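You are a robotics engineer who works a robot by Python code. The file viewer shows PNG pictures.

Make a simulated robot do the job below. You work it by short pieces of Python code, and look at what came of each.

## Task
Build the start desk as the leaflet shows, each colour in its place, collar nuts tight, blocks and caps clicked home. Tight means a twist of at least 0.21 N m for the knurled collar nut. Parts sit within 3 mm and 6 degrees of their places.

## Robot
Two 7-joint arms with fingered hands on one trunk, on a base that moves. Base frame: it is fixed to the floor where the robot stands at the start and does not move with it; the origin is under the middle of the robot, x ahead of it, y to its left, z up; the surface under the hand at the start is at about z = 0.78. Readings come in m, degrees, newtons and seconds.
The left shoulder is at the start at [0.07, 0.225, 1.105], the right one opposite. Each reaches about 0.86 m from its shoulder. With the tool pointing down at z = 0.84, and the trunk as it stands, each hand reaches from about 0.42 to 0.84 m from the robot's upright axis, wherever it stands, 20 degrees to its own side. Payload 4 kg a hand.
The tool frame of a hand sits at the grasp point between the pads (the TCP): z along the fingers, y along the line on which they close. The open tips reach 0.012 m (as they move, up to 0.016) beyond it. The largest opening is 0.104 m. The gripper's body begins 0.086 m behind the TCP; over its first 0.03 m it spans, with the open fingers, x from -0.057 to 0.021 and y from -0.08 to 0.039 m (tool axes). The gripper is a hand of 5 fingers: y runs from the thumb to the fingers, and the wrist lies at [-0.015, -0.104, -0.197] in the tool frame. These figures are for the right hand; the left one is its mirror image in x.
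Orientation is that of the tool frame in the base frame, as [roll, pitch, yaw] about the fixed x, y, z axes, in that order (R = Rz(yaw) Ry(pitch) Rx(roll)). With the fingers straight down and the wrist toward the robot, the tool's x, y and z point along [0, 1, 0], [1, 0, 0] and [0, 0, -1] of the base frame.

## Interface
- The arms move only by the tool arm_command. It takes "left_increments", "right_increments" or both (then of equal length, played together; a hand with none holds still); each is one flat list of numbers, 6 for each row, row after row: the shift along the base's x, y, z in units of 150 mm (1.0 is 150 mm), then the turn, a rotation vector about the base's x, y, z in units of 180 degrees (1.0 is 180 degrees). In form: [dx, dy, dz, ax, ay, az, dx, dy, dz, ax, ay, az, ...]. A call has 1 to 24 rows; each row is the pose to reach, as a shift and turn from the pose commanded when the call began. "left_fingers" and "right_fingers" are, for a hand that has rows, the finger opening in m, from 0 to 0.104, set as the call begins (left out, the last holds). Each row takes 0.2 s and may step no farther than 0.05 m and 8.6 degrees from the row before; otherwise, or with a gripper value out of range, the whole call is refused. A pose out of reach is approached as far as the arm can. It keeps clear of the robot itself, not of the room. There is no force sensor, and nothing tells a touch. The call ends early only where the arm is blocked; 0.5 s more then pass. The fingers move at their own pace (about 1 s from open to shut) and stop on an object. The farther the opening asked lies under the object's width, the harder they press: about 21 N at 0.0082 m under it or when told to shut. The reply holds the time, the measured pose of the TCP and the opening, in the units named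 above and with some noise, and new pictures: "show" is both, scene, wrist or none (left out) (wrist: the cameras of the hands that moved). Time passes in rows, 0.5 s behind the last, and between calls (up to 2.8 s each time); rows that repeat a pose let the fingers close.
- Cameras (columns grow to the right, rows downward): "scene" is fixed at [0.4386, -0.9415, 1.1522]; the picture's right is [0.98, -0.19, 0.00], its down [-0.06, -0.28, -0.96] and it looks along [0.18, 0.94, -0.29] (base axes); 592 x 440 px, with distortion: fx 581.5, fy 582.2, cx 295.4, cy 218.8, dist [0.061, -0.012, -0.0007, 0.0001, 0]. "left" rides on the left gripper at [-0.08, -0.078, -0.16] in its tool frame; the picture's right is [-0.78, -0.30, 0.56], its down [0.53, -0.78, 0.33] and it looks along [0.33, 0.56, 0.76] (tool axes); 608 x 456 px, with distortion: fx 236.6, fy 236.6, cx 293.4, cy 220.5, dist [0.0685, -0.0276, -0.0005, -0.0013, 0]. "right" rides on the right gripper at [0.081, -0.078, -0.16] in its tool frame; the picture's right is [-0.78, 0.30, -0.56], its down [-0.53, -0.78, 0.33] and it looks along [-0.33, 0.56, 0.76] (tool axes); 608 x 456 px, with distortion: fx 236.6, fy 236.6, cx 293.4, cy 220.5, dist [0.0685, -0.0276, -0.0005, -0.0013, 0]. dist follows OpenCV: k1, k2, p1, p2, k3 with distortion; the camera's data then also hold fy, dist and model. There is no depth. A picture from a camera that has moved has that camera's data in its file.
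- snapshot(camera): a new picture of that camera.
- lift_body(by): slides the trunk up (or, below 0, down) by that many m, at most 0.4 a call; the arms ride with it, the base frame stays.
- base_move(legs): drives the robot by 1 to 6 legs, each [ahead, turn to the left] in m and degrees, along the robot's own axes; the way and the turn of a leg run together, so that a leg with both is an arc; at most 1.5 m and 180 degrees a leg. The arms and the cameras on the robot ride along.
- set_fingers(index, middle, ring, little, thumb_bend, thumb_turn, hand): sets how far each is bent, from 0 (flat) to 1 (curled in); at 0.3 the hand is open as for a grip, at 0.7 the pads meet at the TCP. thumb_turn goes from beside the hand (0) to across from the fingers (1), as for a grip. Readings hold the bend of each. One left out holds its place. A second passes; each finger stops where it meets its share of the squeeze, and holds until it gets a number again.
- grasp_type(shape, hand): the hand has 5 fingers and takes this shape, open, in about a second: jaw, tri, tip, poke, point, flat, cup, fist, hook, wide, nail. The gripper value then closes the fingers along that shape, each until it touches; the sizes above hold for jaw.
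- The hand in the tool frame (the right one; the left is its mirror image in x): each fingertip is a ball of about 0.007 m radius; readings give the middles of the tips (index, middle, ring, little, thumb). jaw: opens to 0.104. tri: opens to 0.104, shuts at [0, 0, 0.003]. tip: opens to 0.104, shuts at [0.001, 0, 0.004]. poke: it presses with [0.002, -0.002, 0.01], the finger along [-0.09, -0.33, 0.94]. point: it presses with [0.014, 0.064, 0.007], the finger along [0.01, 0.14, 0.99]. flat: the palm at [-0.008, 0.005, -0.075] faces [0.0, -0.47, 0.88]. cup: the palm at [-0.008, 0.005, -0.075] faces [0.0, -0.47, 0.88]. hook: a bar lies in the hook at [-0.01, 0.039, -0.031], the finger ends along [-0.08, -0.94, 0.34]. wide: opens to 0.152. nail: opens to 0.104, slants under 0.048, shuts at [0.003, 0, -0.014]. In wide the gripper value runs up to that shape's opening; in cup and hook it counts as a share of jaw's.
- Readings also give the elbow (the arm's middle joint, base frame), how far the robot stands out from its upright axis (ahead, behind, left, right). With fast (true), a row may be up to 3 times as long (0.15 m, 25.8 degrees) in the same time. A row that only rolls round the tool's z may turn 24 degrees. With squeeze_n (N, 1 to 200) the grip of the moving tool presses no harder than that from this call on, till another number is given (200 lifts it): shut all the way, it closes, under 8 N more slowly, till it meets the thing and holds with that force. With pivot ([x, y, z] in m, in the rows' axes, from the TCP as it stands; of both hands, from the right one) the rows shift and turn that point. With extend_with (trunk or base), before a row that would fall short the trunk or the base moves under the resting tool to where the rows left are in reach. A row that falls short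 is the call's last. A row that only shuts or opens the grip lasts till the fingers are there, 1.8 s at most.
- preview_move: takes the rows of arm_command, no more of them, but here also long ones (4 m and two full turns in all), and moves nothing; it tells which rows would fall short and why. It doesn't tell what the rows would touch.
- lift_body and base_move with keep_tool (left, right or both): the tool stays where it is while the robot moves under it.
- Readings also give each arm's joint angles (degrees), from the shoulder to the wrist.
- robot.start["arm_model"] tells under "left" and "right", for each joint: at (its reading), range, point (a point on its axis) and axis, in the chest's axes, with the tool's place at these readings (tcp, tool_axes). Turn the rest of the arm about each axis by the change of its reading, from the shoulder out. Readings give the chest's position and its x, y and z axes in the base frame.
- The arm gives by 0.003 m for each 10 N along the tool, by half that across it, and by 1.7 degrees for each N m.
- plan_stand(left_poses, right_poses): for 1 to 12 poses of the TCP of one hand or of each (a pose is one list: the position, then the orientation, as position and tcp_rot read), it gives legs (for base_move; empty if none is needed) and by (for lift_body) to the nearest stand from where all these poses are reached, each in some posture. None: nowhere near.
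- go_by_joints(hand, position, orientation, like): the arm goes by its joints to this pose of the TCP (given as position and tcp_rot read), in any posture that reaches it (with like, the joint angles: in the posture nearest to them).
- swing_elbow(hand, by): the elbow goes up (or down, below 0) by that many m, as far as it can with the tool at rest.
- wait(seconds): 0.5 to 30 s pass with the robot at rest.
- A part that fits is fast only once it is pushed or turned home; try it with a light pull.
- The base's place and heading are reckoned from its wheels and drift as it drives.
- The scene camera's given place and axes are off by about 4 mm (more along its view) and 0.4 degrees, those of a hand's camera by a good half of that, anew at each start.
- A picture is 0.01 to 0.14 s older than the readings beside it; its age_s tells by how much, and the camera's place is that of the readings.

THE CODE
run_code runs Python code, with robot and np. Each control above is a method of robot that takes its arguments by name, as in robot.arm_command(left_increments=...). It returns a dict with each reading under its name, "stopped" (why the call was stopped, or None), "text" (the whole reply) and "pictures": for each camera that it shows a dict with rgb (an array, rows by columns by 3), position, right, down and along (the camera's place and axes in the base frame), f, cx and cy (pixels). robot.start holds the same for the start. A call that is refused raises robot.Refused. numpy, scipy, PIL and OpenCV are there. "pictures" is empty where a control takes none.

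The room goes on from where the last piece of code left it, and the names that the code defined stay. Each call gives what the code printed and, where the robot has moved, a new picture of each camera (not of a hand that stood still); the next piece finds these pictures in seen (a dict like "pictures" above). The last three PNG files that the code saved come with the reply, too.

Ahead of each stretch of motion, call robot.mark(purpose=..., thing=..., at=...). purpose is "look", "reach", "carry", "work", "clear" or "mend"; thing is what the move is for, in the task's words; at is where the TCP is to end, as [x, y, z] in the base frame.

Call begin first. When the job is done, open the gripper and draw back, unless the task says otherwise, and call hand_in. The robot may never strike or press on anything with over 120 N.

Request:
begin()

```text
The code runs in /workdir/runs/start0.
t: 0.0
left_position: [0.4949, 0.3116, 1.061]
left_tcp_rot: [179.9, 0.0, 90.0]
left_opening: 0.1036
left_shape: jaw
left_bend: [0.3, 0.3, 0.3, 0.3, 0.3, 0.97]
left_fingertips: [[-0.0066, 0.0576, 0.003], [0.0099, 0.0585, 0.0038], [0.0278, 0.0598, 0.0006], [0.0435, 0.0565, -0.0187], [0.0, -0.0597, 0.0021]]
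left_joint angles: [66.0, 58.2, -27.7, 116.9, 67.1, -106.4, 38.9]
left_elbow: [0.2435, 0.5007, 1.0479]
right_position: [0.5994, -0.0981, 1.0271]
right_tcp_rot: [180.0, 0.0, 90.0]
right_opening: 0.1038
right_shape: jaw
right_bend: [0.3, 0.3, 0.3, 0.3, 0.3, 0.97]
right_fingertips: [[0.006, 0.0576, 0.0032], [-0.0118, 0.0585, 0.004], [-0.028, 0.059, -0.0007], [-0.0432, 0.057, -0.0192], [-0.0001, -0.0587, 0.0023]]
right_joint angles: [87.2, 28.8, -64.9, 96.9, -123.7, 96.5, -121.6]
right_elbow: [0.3677, -0.3686, 1.1001]
trunk travel left (down, up): [-0.6, 0.34]
robot x, y, heading: [0.0004, -0.0038, -0.0]
stands out: [0.675, 0.27, 0.582, 0.444]
chest position: [0.0, 0.0001, 1.1046]
chest axes: [[1.0, 0.0, -0.0002], [0.0, 1.0, -0.0001], [0.0002, 0.0001, 1.0]]
at 0 s; pictures: scene, right, left
```

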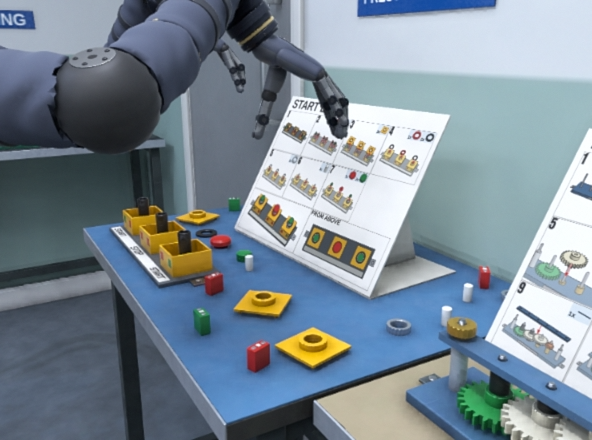

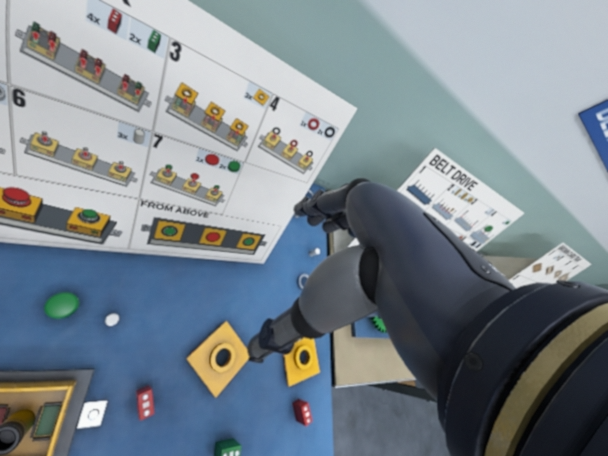

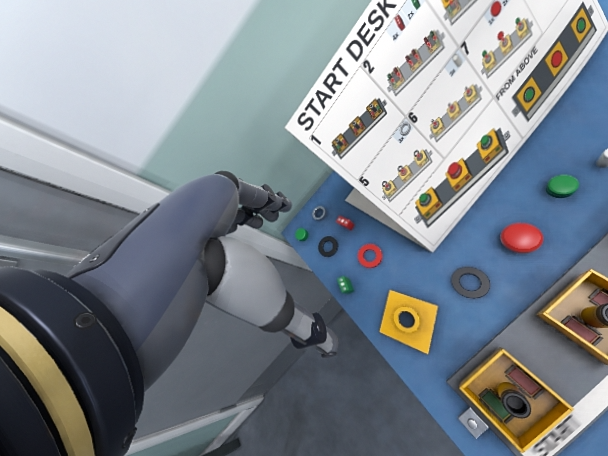

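```python
import cv2, json
from PIL import Image
print(robot.start.keys())
for k,v in robot.start['pictures'].items():
    print(k,{a:(b if a!='rgb' else b.shape) for a,b in v.items()})
print(json.dumps(robot.start['arm_model'],default=lambda x: np.asarray(x).tolist()))
def up(img,box=None,s=3,name='a.png'):
    if box: img=img[box[1]:box[3],box[0]:box[2]]
    im=cv2.resize(img,None,fx=s,fy=s,interpolation=cv2.INTER_CUBIC)
    Image.fromarray(im).save(name)
P=robot.start['pictures']
up(P['scene']['rgb'],None,3,'s.png')
up(P['left']['rgb'],None,3,'l.png')
up(P['right']['rgb'],None,3,'r.png')
```

```text
dict_keys(['stopped', 'text', 't', 'left_position', 'left_tcp_rot', 'left_opening', 'left_shape', 'left_bend', 'left_fingertips', 'left_joint angles', 'left_elbow', 'right_position', 'right_tcp_rot', 'right_opening', 'right_shape', 'right_bend', 'right_fingertips', 'right_joint angles', 'right_elbow', 'trunk travel left (down, up)', 'robot x, y, heading', 'stands out', 'chest position', 'chest axes', 'pictures', 'arm_model'])
scene {'position': array([ 0.4386, -0.9415,  1.1522]), 'right': array([ 0.9813, -0.1923,  0.    ]), 'down': array([-0.0559, -0.285 , -0.9569]), 'along': array([ 0.184 ,  0.939 , -0.2904]), 'f': 581.5, 'cx': 295.4, 'cy': 218.8, 'fy': 582.2, 'dist': array([ 0.061 , -0.012 , -0.0007,  0.0001,  0.    ]), 'model': 'radial', 'age_s': 0.094, 'rgb': (440, 592, 3)}
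right {'position': array([ 0.5202, -0.0179,  1.1859]), 'right': array([ 0.2955, -0.7766,  0.5563]), 'down': array([-0.7775, -0.5339, -0.3323]), 'along': array([ 0.5551, -0.3343, -0.7617]), 'f': 236.6, 'cx': 293.4, 'cy': 220.5, 'fy': 236.6, 'dist': array([ 0.0685, -0.0276, -0.0005, -0.0013,  0.    ]), 'model': 'radial', 'age_s': 0.098, 'rgb': (456, 608, 3)}
left {'position': array([0.4159, 0.2312, 1.2201]), 'right': array([-0.2971, -0.7764, -0.5559]), 'down': array([-0.7764,  0.5353, -0.3326]), 'along': array([ 0.5558,  0.3328, -0.7618]), 'f': 236.6, 'cx': 293.4, 'cy': 220.5, 'fy': 236.6, 'dist': array([ 0.0685, -0.0276, -0.0005, -0.0013,  0.    ]), 'model': 'radial', 'age_s': 0.118, 'rgb': (456, 608, 3)}
{"left": {"at": [65.99, 58.22, -27.71, 116.89, 67.11, -106.43, 38.94], "range": [[-66.0, 170.0], [-23.0, 147.0], [-147.0, 147.0], [2.0, 144.0], [-164.0, 164.0], [-115.0, 115.0], [-172.0, 172.0]], "point": [[0.0698, 0.1549, 0.0001], [0.0698, 0.2249, 0.0001], [0.1174, 0.3091, -0.0211], [0.243, 0.5005, -0.0576], [0.3003, 0.4537, 0.0114], [0.39, 0.3266, 0.1537], [0.4231, 0.3266, 0.1097]], "axis": [[0.0, -1.0, -0.0001], [0.4067, -0.0001, 0.9136], [-0.4811, -0.8501, 0.2141], [0.4985, -0.4662, -0.7309], [-0.4256, 0.6029, -0.6748], [-0.5019, -0.7778, -0.3784], [-0.6019, -0.0001, 0.7985]], "slides": [false, false, false, false, false, false, false], "tcp": [0.4945, 0.3116, -0.0436], "tool_axes": [[0.0, 1.0, 0.0001], [1.0, 0.0, 0.0001], [0.0001, 0.0001, -1.0]]}, "right": {"at": [87.2, 28.78, -64.94, 96.95, -123.7, 96.53, -121.57], "range": [[-66.0, 170.0], [-23.0, 147.0], [-147.0, 147.0], [2.0, 144.0], [-164.0, 164.0], [-115.0, 115.0], [-172.0, 172.0]], "point": [[0.0698, -0.1551, 0.0001], [0.0698, -0.2251, 0.0001], [0.1565, -0.2728, -0.0042], [0.3678, -0.3681, -0.006], [0.4207, -0.2918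, 0.0342], [0.4939, -0.1134, 0.1194], [0.527, -0.1134, 0.0755]], "axis": [[0.0, -1.0, -0.0001], [-0.0486, 0.0001, -0.9988], [0.8754, -0.4814, -0.0427], [-0.1596, -0.3713, 0.9147], [0.347, 0.8464, 0.4041], [-0.6803, 0.5237, -0.5127], [0.6019, 0.0001, -0.7985]], "slides": [false, false, false, false, false, false, false], "tcp": [0.5983, -0.0983, -0.0778], "tool_axes": [[0.0, 1.0, 0.0002], [1.0, 0.0, 0.0001], [0.0001, 0.0002, -1.0]]}}
at 0 s; pictures: s.png, l.png, r.png
```

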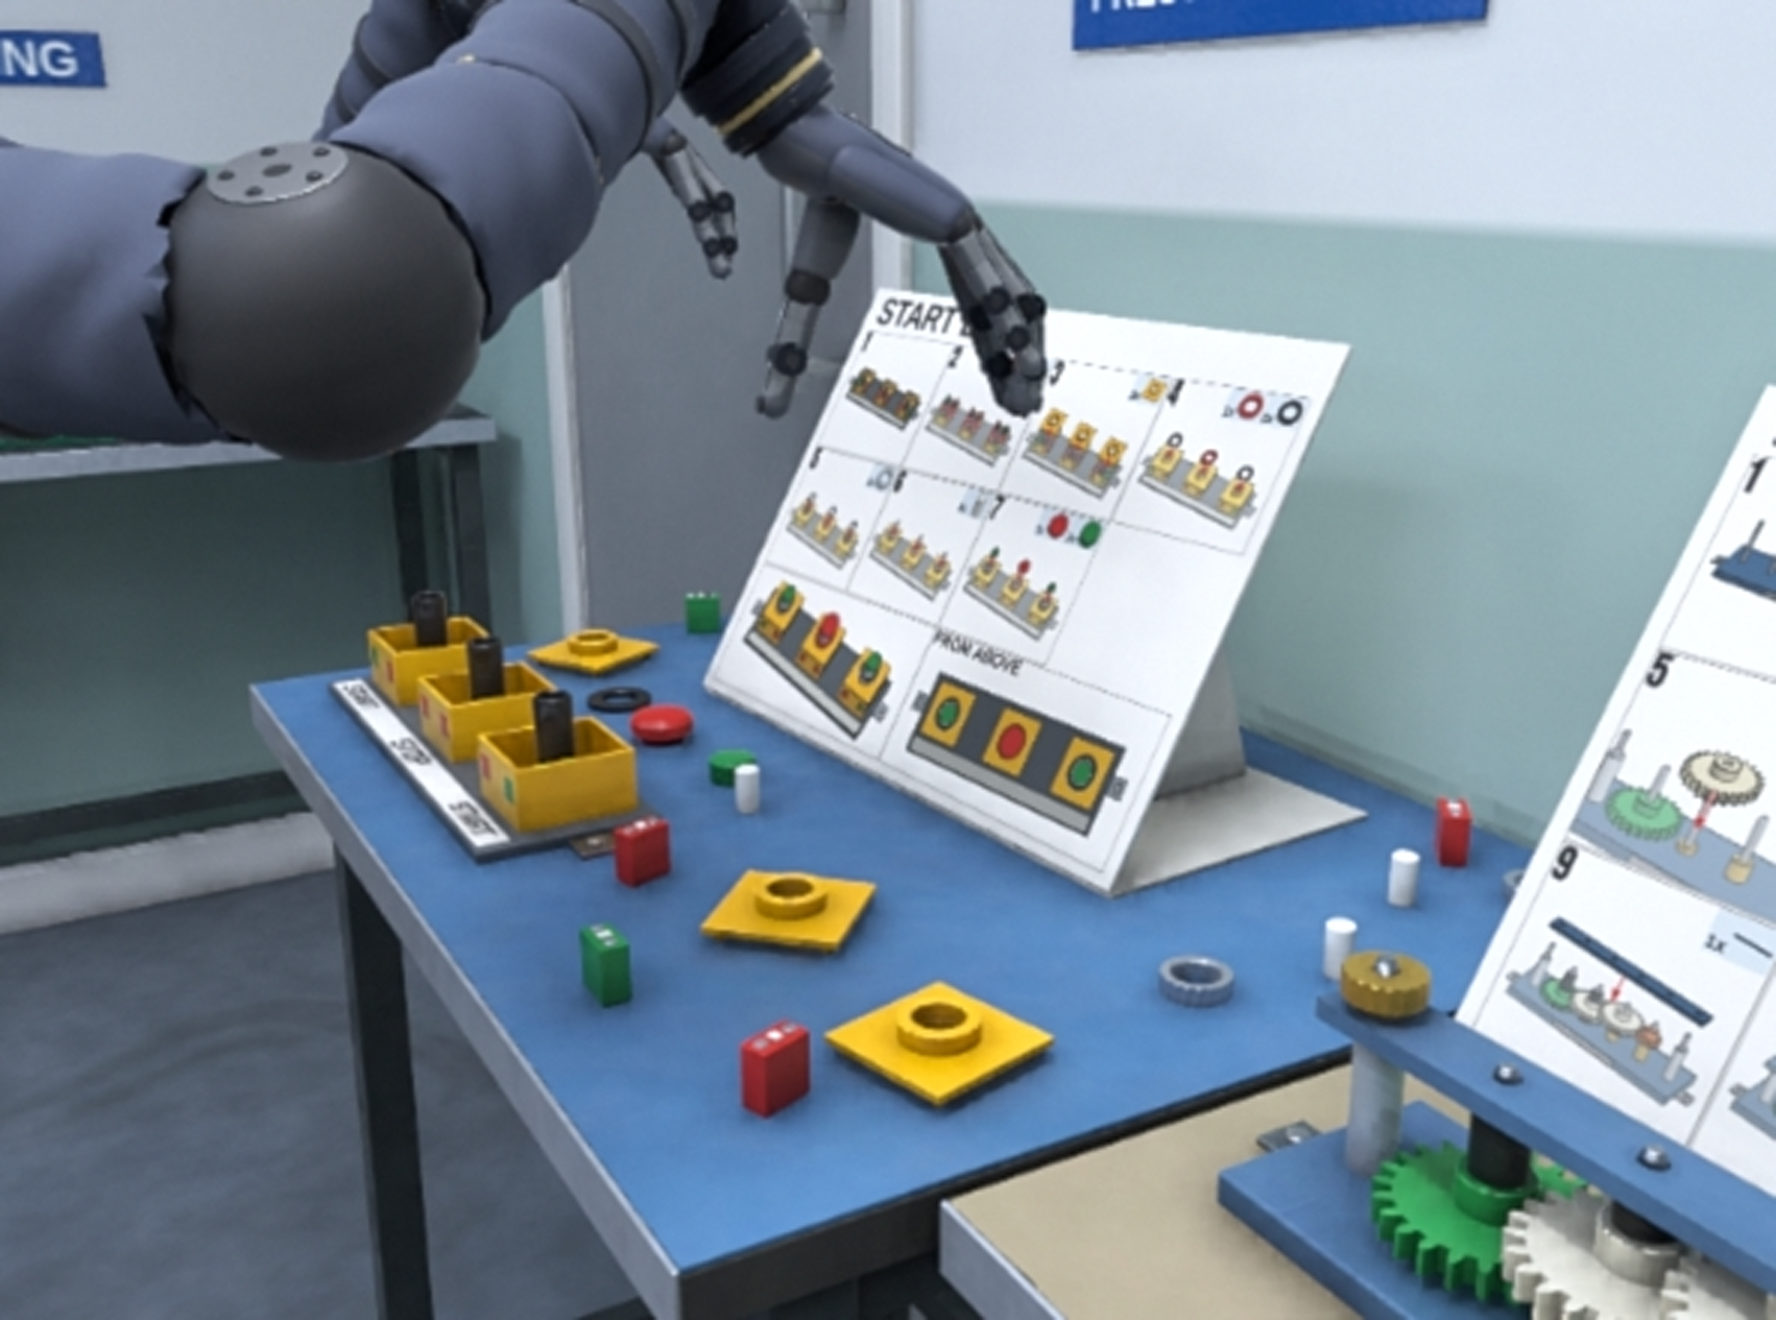

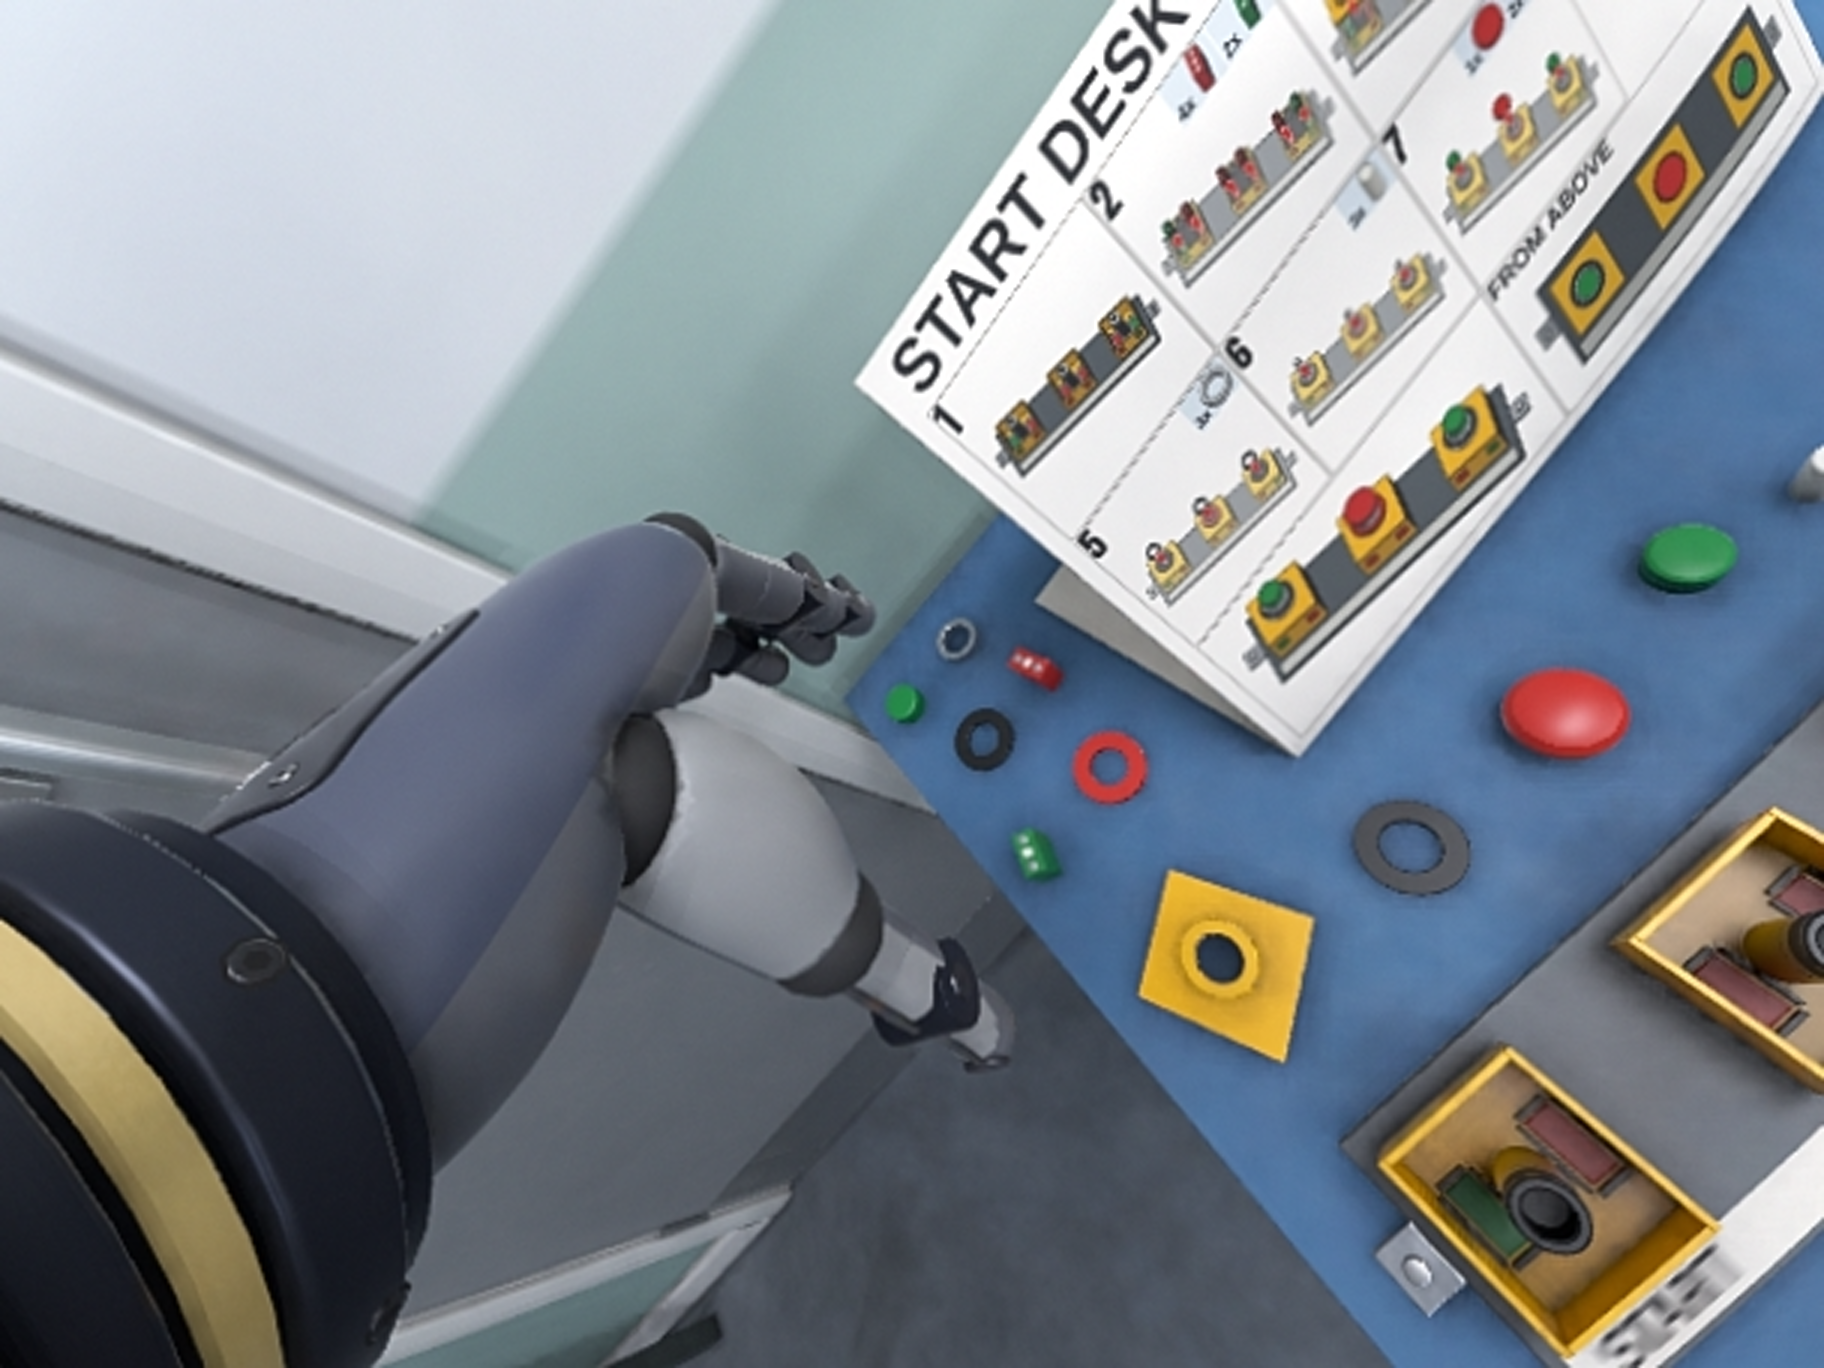

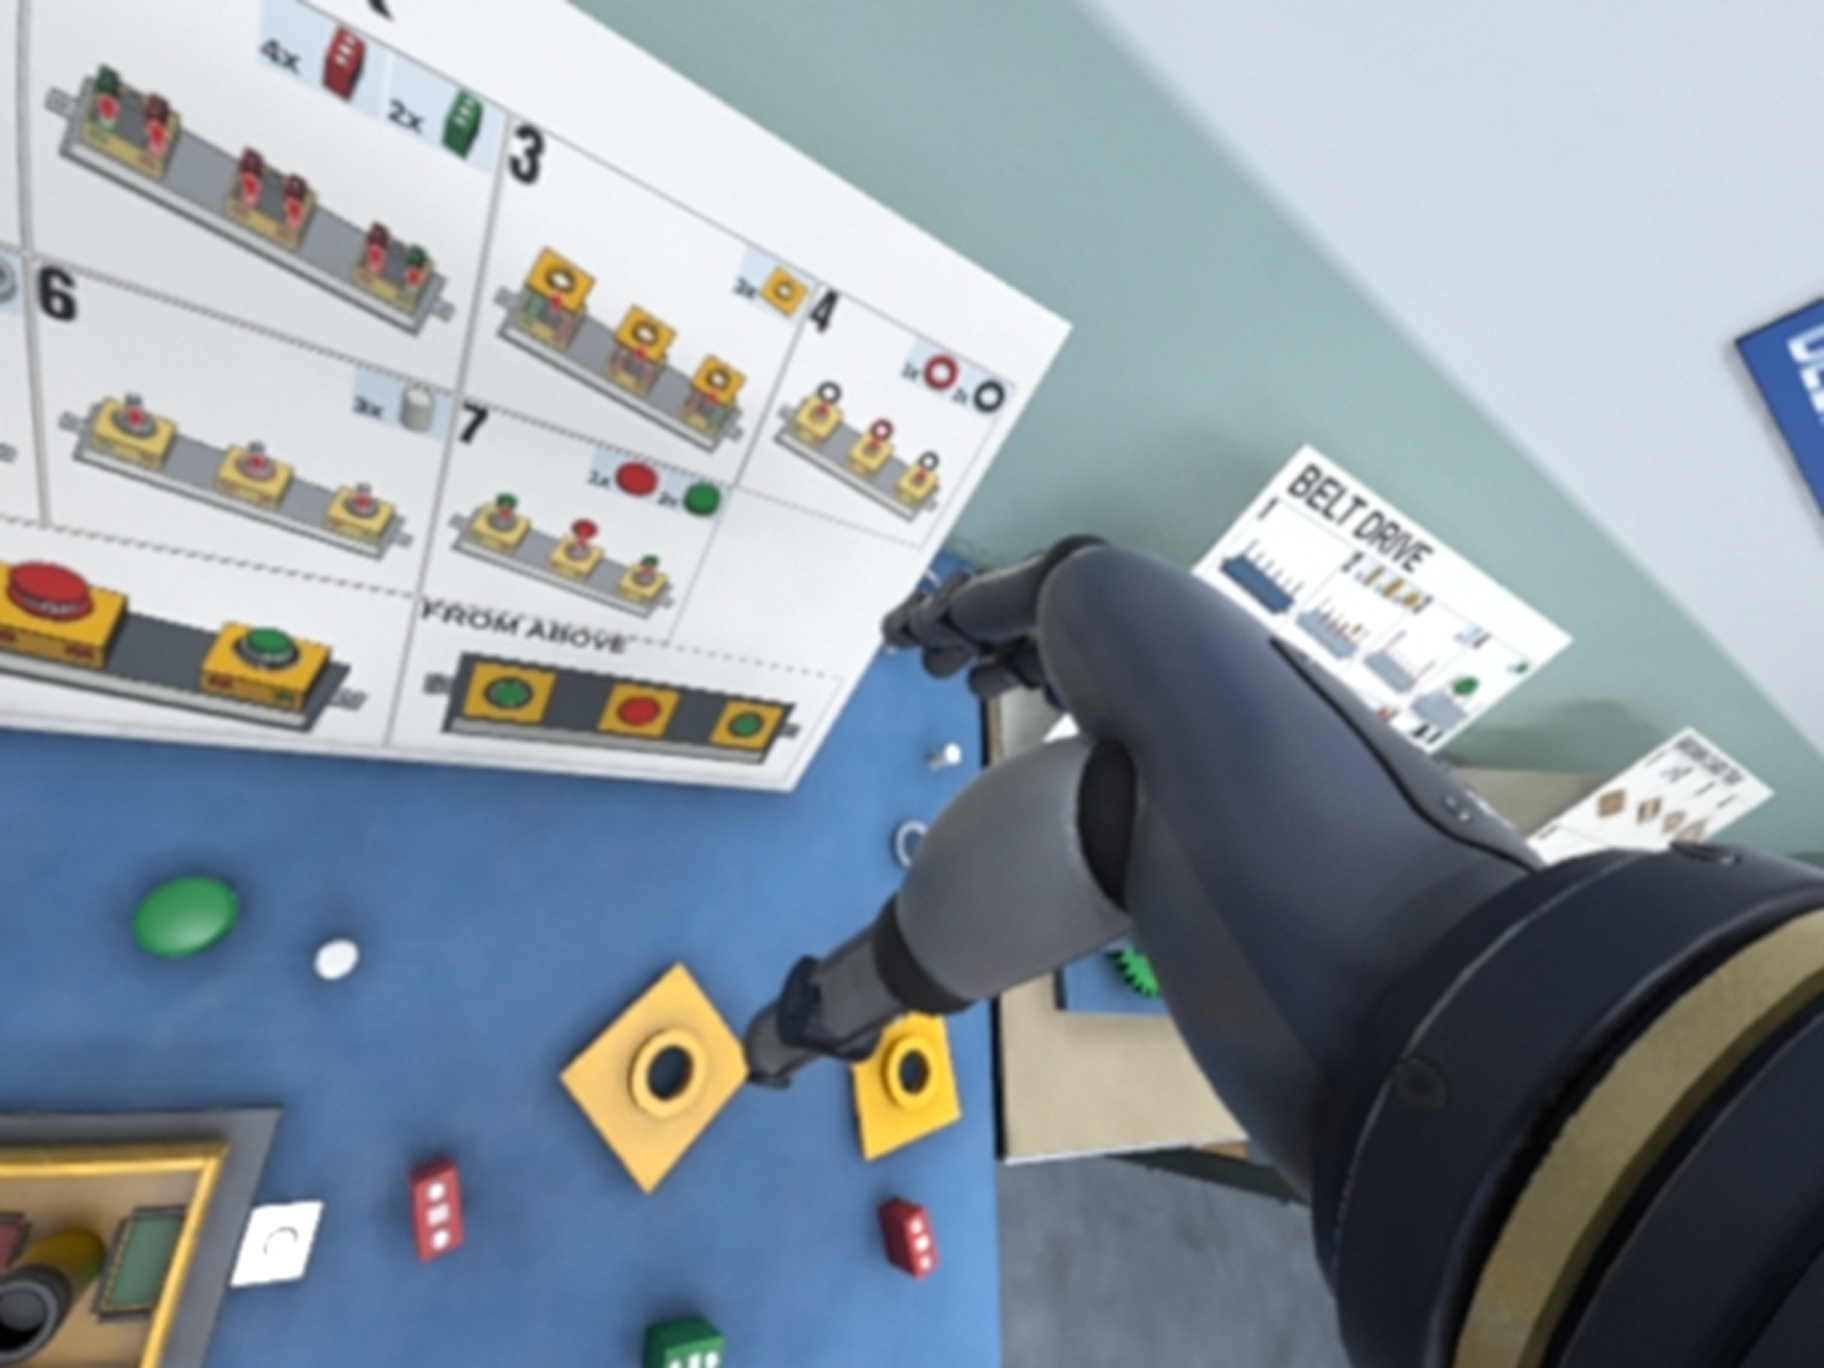

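```python
from scipy.spatial.transform import Rotation as Rot
from scipy.optimize import least_squares
def Kof(c): return np.array([[c['f'],0,c['cx']],[0,c.get('fy',c['f']),c['cy']],[0,0,1.]])
def Rof(c): return np.array([c['right'],c['down'],c['along']],float)
def ray(c,uv):
    uv=np.asarray(uv,float).reshape(-1,1,2)
    n=cv2.undistortPointsIter(uv,Kof(c),np.asarray(c['dist'],float),None,None,(cv2.TERM_CRITERIA_COUNT|cv2.TERM_CRITERIA_EPS,100,1e-9)).reshape(-1,2)
    d=np.c_[n,np.ones(len(n))]@Rof(c)
    return d/np.linalg.norm(d,axis=1,keepdims=True)
def onz(c,uv,z):
    d=ray(c,uv); p=np.asarray(c['position'],float)
    r=p+d*((z-p[2])/d[:,2])[:,None]
    return r[0] if len(r)==1 else r
def proj(c,X):
    X=np.asarray(X,float); sh=X.shape[:-1]
    q=(X.reshape(-1,3)-np.asarray(c['position']))@Rof(c).T
    x=q[:,0]/q[:,2]; y=q[:,1]/q[:,2]
    k1,k2,p1,p2,k3=c['dist']; r2=x*x+y*y
    rad=1+k1*r2+k2*r2*r2+k3*r2**3
    xd=x*rad+2*p1*x*y+p2*(r2+2*x*x); yd=y*rad+p1*(r2+2*y*y)+2*p2*x*y
    uv=np.c_[c['f']*xd+c['cx'],c.get('fy',c['f'])*yd+c['cy']]
    bad=(q[:,2]<=0.005)|(r2>(3.2 if c['f']<400 else 1.0))
    uv[bad]=-1e4
    return uv.reshape(sh+(2,))
def tri(obs):
    A=np.zeros((3,3));b=np.zeros(3)
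    for c,uv in obs:
        d=ray(c,uv)[0];M=np.eye(3)-np.outer(d,d);A+=M;b+=M@np.asarray(c['position'])
    X=np.linalg.solve(A,b)
    return X,[np.round(proj(c,X)-np.asarray(uv),1).tolist() for c,uv in obs]
def ortho(c,z,xr,yr,res=0.0005,name=None,grid=0.05):
    xs=np.arange(xr[1],xr[0],-res); ys=np.arange(yr[1],yr[0],-res)
    Y,X=np.meshgrid(ys,xs)
    uv=proj(c,np.stack([X,Y,np.full_like(X,z)],-1)).astype(np.float32)
    im=cv2.remap(c['rgb'],uv[...,0],uv[...,1],cv2.INTER_CUBIC)
    im=np.ascontiguousarray(im)
    if grid:
        for x in np.arange(np.ceil(xr[0]/grid)*grid,xr[1],grid):
            r=int(round((xr[1]-x)/res)); ov=im.copy(); cv2.line(ov,(0,r),(im.shape[1],r),(255,255,255),1); im=cv2.addWeighted(ov,0.3,im,0.7,0); cv2.putText(im,'%.3f'%x,(2,r-2),0,0.45,(255,255,0),1)
        for y in np.arange(np.ceil(yr[0]/grid)*grid,yr[1],grid):
            q=int(round((yr[1]-y)/res)); ov=im.copy(); cv2.line(ov,(q,0),(q,im.shape[0]),(255,255,255),1); im=cv2.addWeighted(ov,0.3,im,0.7,0); cv2.putText(im,'%.3f'%y,(q+2,12),0,0.45,(255,255,0),1)
    if name: Image.fromarray(im).save(name)
    return im
def snap(cam,n=1):
    L=[robot.snapshot(camera=cam) for i in range(n)]
    L=[l['pictures'][cam] for l in L]
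    c=dict(L[-1])
    c['rgb']=np.clip(np.mean([l['rgb'].astype(float) for l in L],0)+.5,0,255).astype(np.uint8)
    for k in ('position','right','down','along'): c[k]=np.mean([l[k] for l in L],0)
    return c
r=robot.snapshot(camera='left'); print(r['text']); print(r.keys())
S0=snap('scene',6);L0=snap('left',6);R0=snap('right',6)
for k in (L0,R0): print(k['position'],k['along'])
ortho(L0,0.78,(0.3,1.0),(-0.5,0.5),0.0006,'l.png')
ortho(R0,0.78,(0.3,1.0),(-0.5,0.5),0.0006,'r.png')
ortho(S0,0.78,(0.3,1.0),(-0.5,0.5),0.0006,'s.png');
```

```text
taken
dict_keys(['stopped', 'text', 'taken', 'pictures'])
[0.4159 0.2312 1.2201] [ 0.5558  0.3328 -0.7618]
[ 0.5202 -0.0179  1.1859] [ 0.5551 -0.3343 -0.7617]
at 0 s; pictures: l.png, r.png, s.png
```

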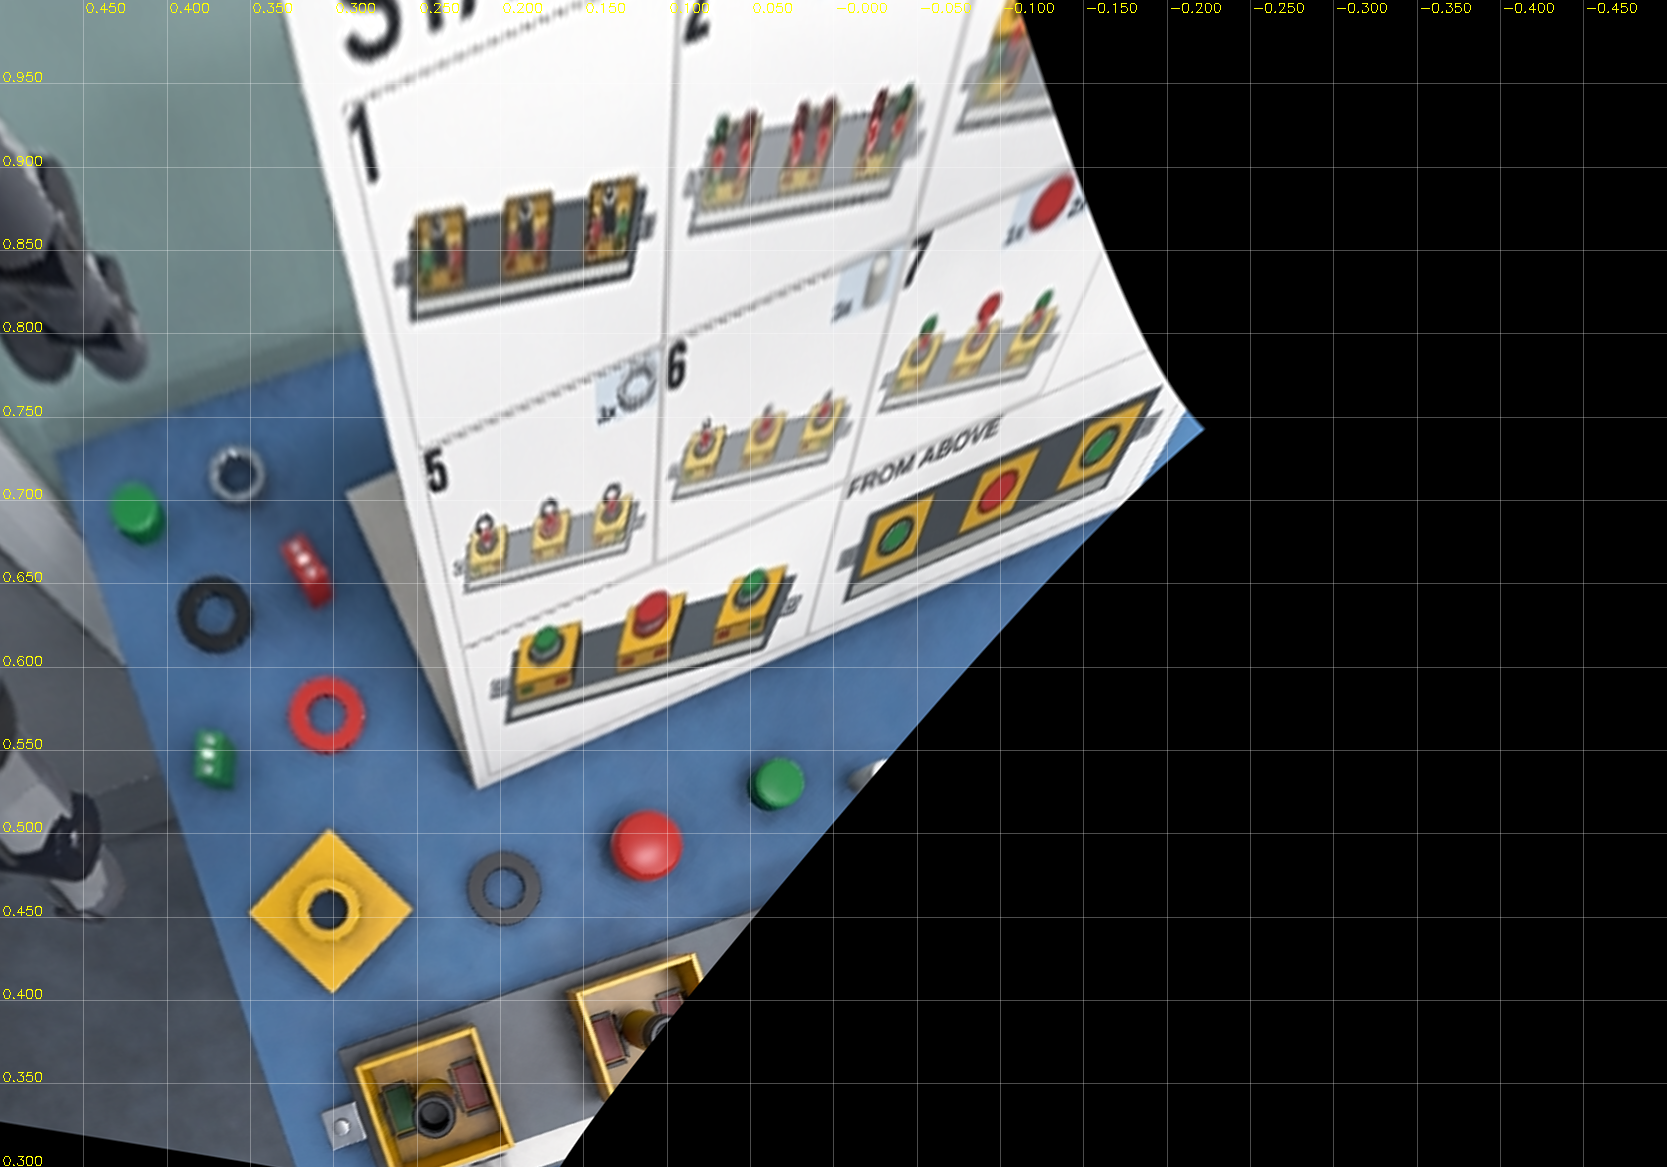

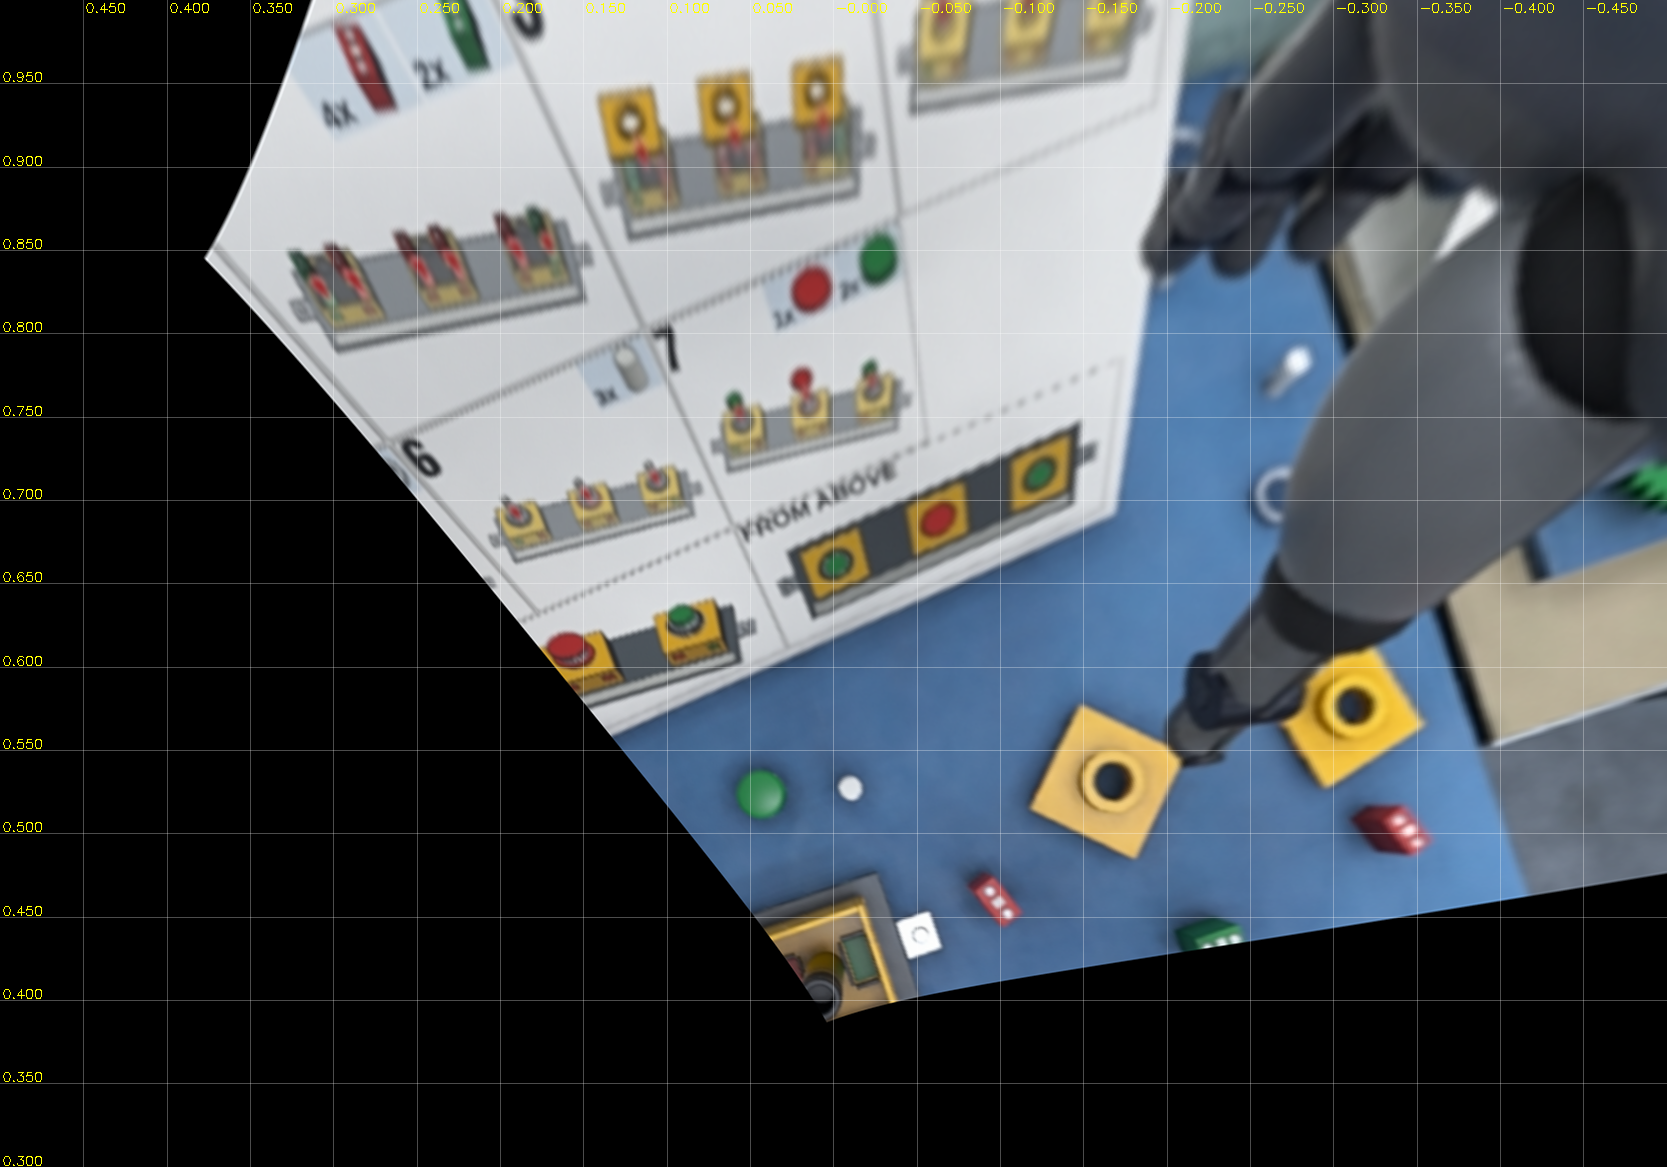

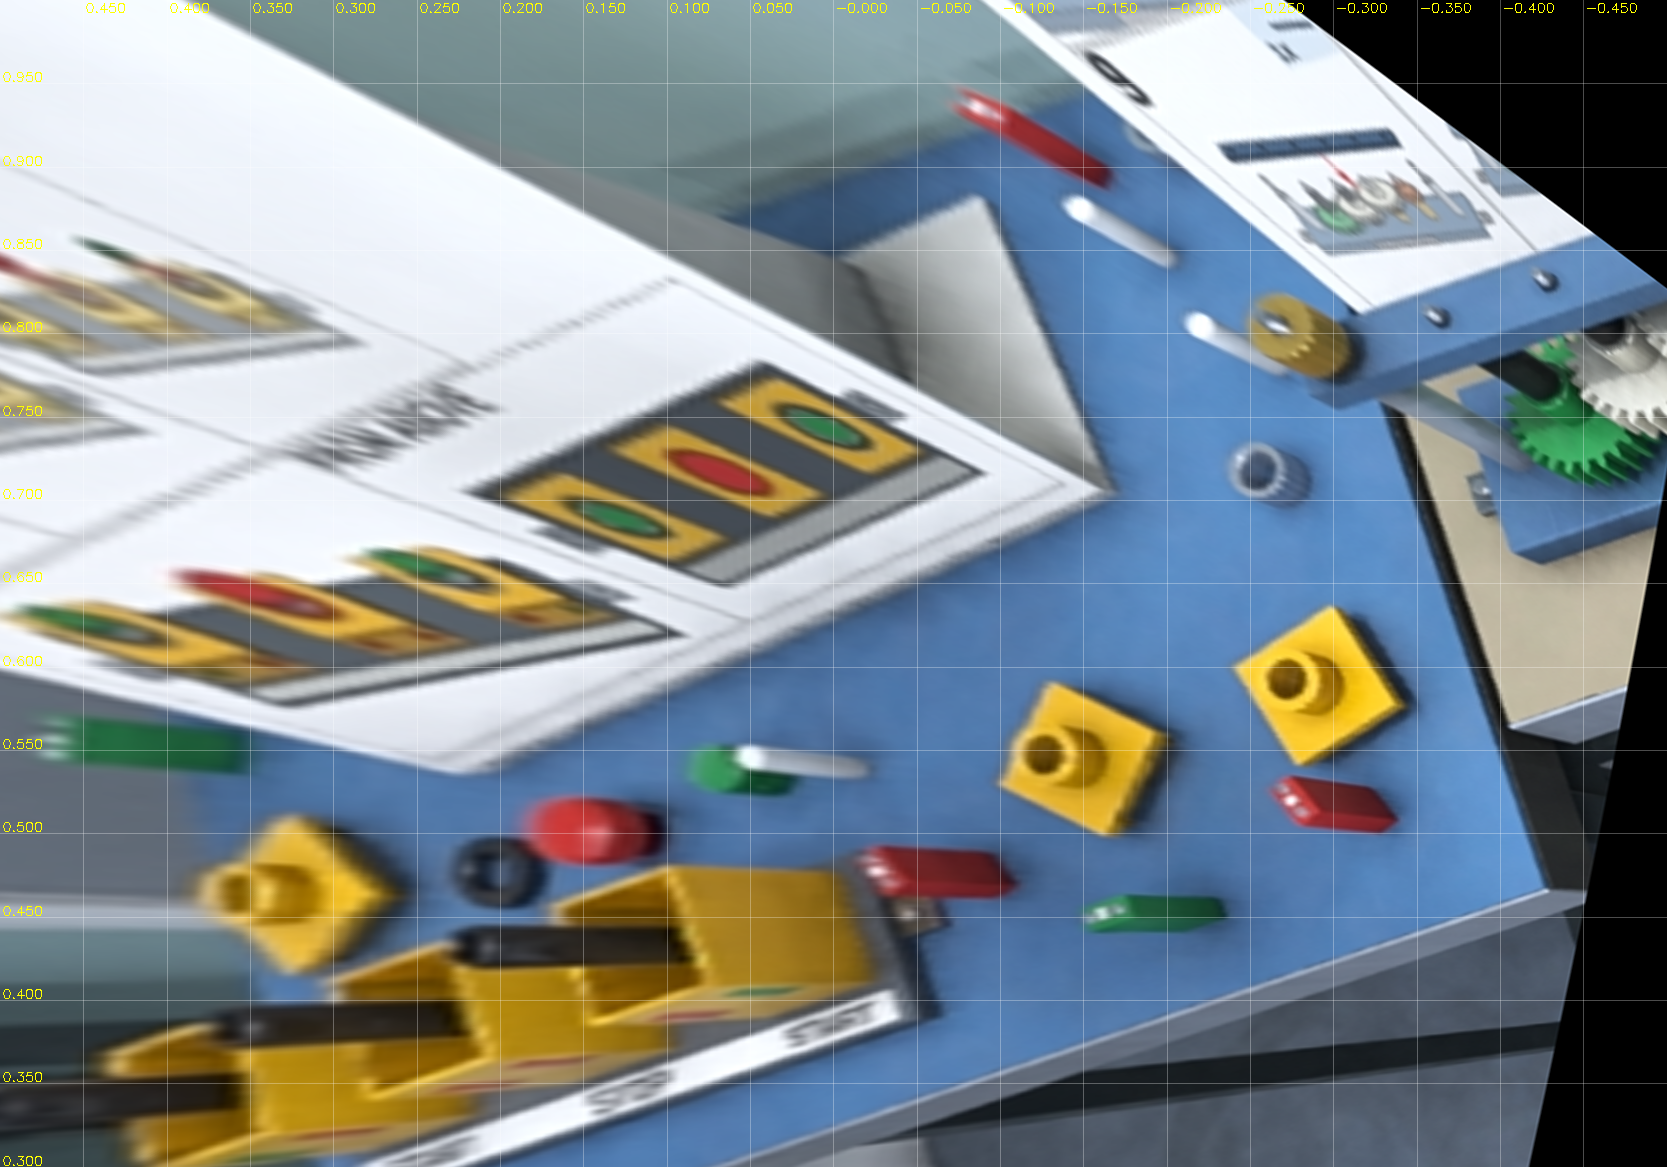

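```python
def zoom(c,box,s=8,name='a.png',step=10,pts=None,lines=None,gamma=1.0):
    img=c['rgb'] if isinstance(c,dict) else c
    x0,y0,x1,y1=[int(round(b)) for b in box]
    W=int((x1-x0)*s);H=int((y1-y0)*s)
    U,V=np.meshgrid((x0+np.arange(W)/s).astype(np.float32),(y0+np.arange(H)/s).astype(np.float32))
    im=cv2.remap(img,U,V,cv2.INTER_CUBIC)
    if gamma!=1: im=(255*(im/255.)**gamma).astype(np.uint8)
    im=np.ascontiguousarray(im)
    if step:
        for x in range(int(np.ceil(x0/step)*step),x1,step):
            q=int((x-x0)*s); cv2.line(im,(q,0),(q,8),(255,255,0),1); cv2.putText(im,str(x),(q+2,20),0,0.4,(255,255,0),1)
            for y in range(int(np.ceil(y0/step)*step),y1,step): cv2.circle(im,(q,int((y-y0)*s)),1,(255,255,0),-1)
        for y in range(int(np.ceil(y0/step)*step),y1,step):
            q=int((y-y0)*s); cv2.line(im,(0,q),(8,q),(255,255,0),1); cv2.putText(im,str(y),(10,q+4),0,0.4,(255,255,0),1)
    if pts is not None:
        for p in np.asarray(pts).reshape(-1,2):
            cv2.drawMarker(im,(int(round((p[0]-x0)*s)),int(round((p[1]-y0)*s))),(255,0,255),cv2.MARKER_CROSS,10,1)
    if lines is not None:
        for l in lines:
            col=(0,255,255)
            if isinstance(l,tuple): l,col=l
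            l=np.asarray(l)
            if (l<-5000).any(): continue
            q=np.round((l-[x0,y0])*s*16).astype(np.int32)
            cv2.polylines(im,[q],False,col,1,cv2.LINE_AA,4)
    if name: Image.fromarray(im).save(name)
    return im
zoom(S0,(100,185,280,345),8,'s.png')
zoom(L0,(370,255,608,456),7,'l.png')
zoom(R0,(0,280,340,456),5,'r.png');
```

```text
at 0 s; pictures: s.png, l.png, r.png
```

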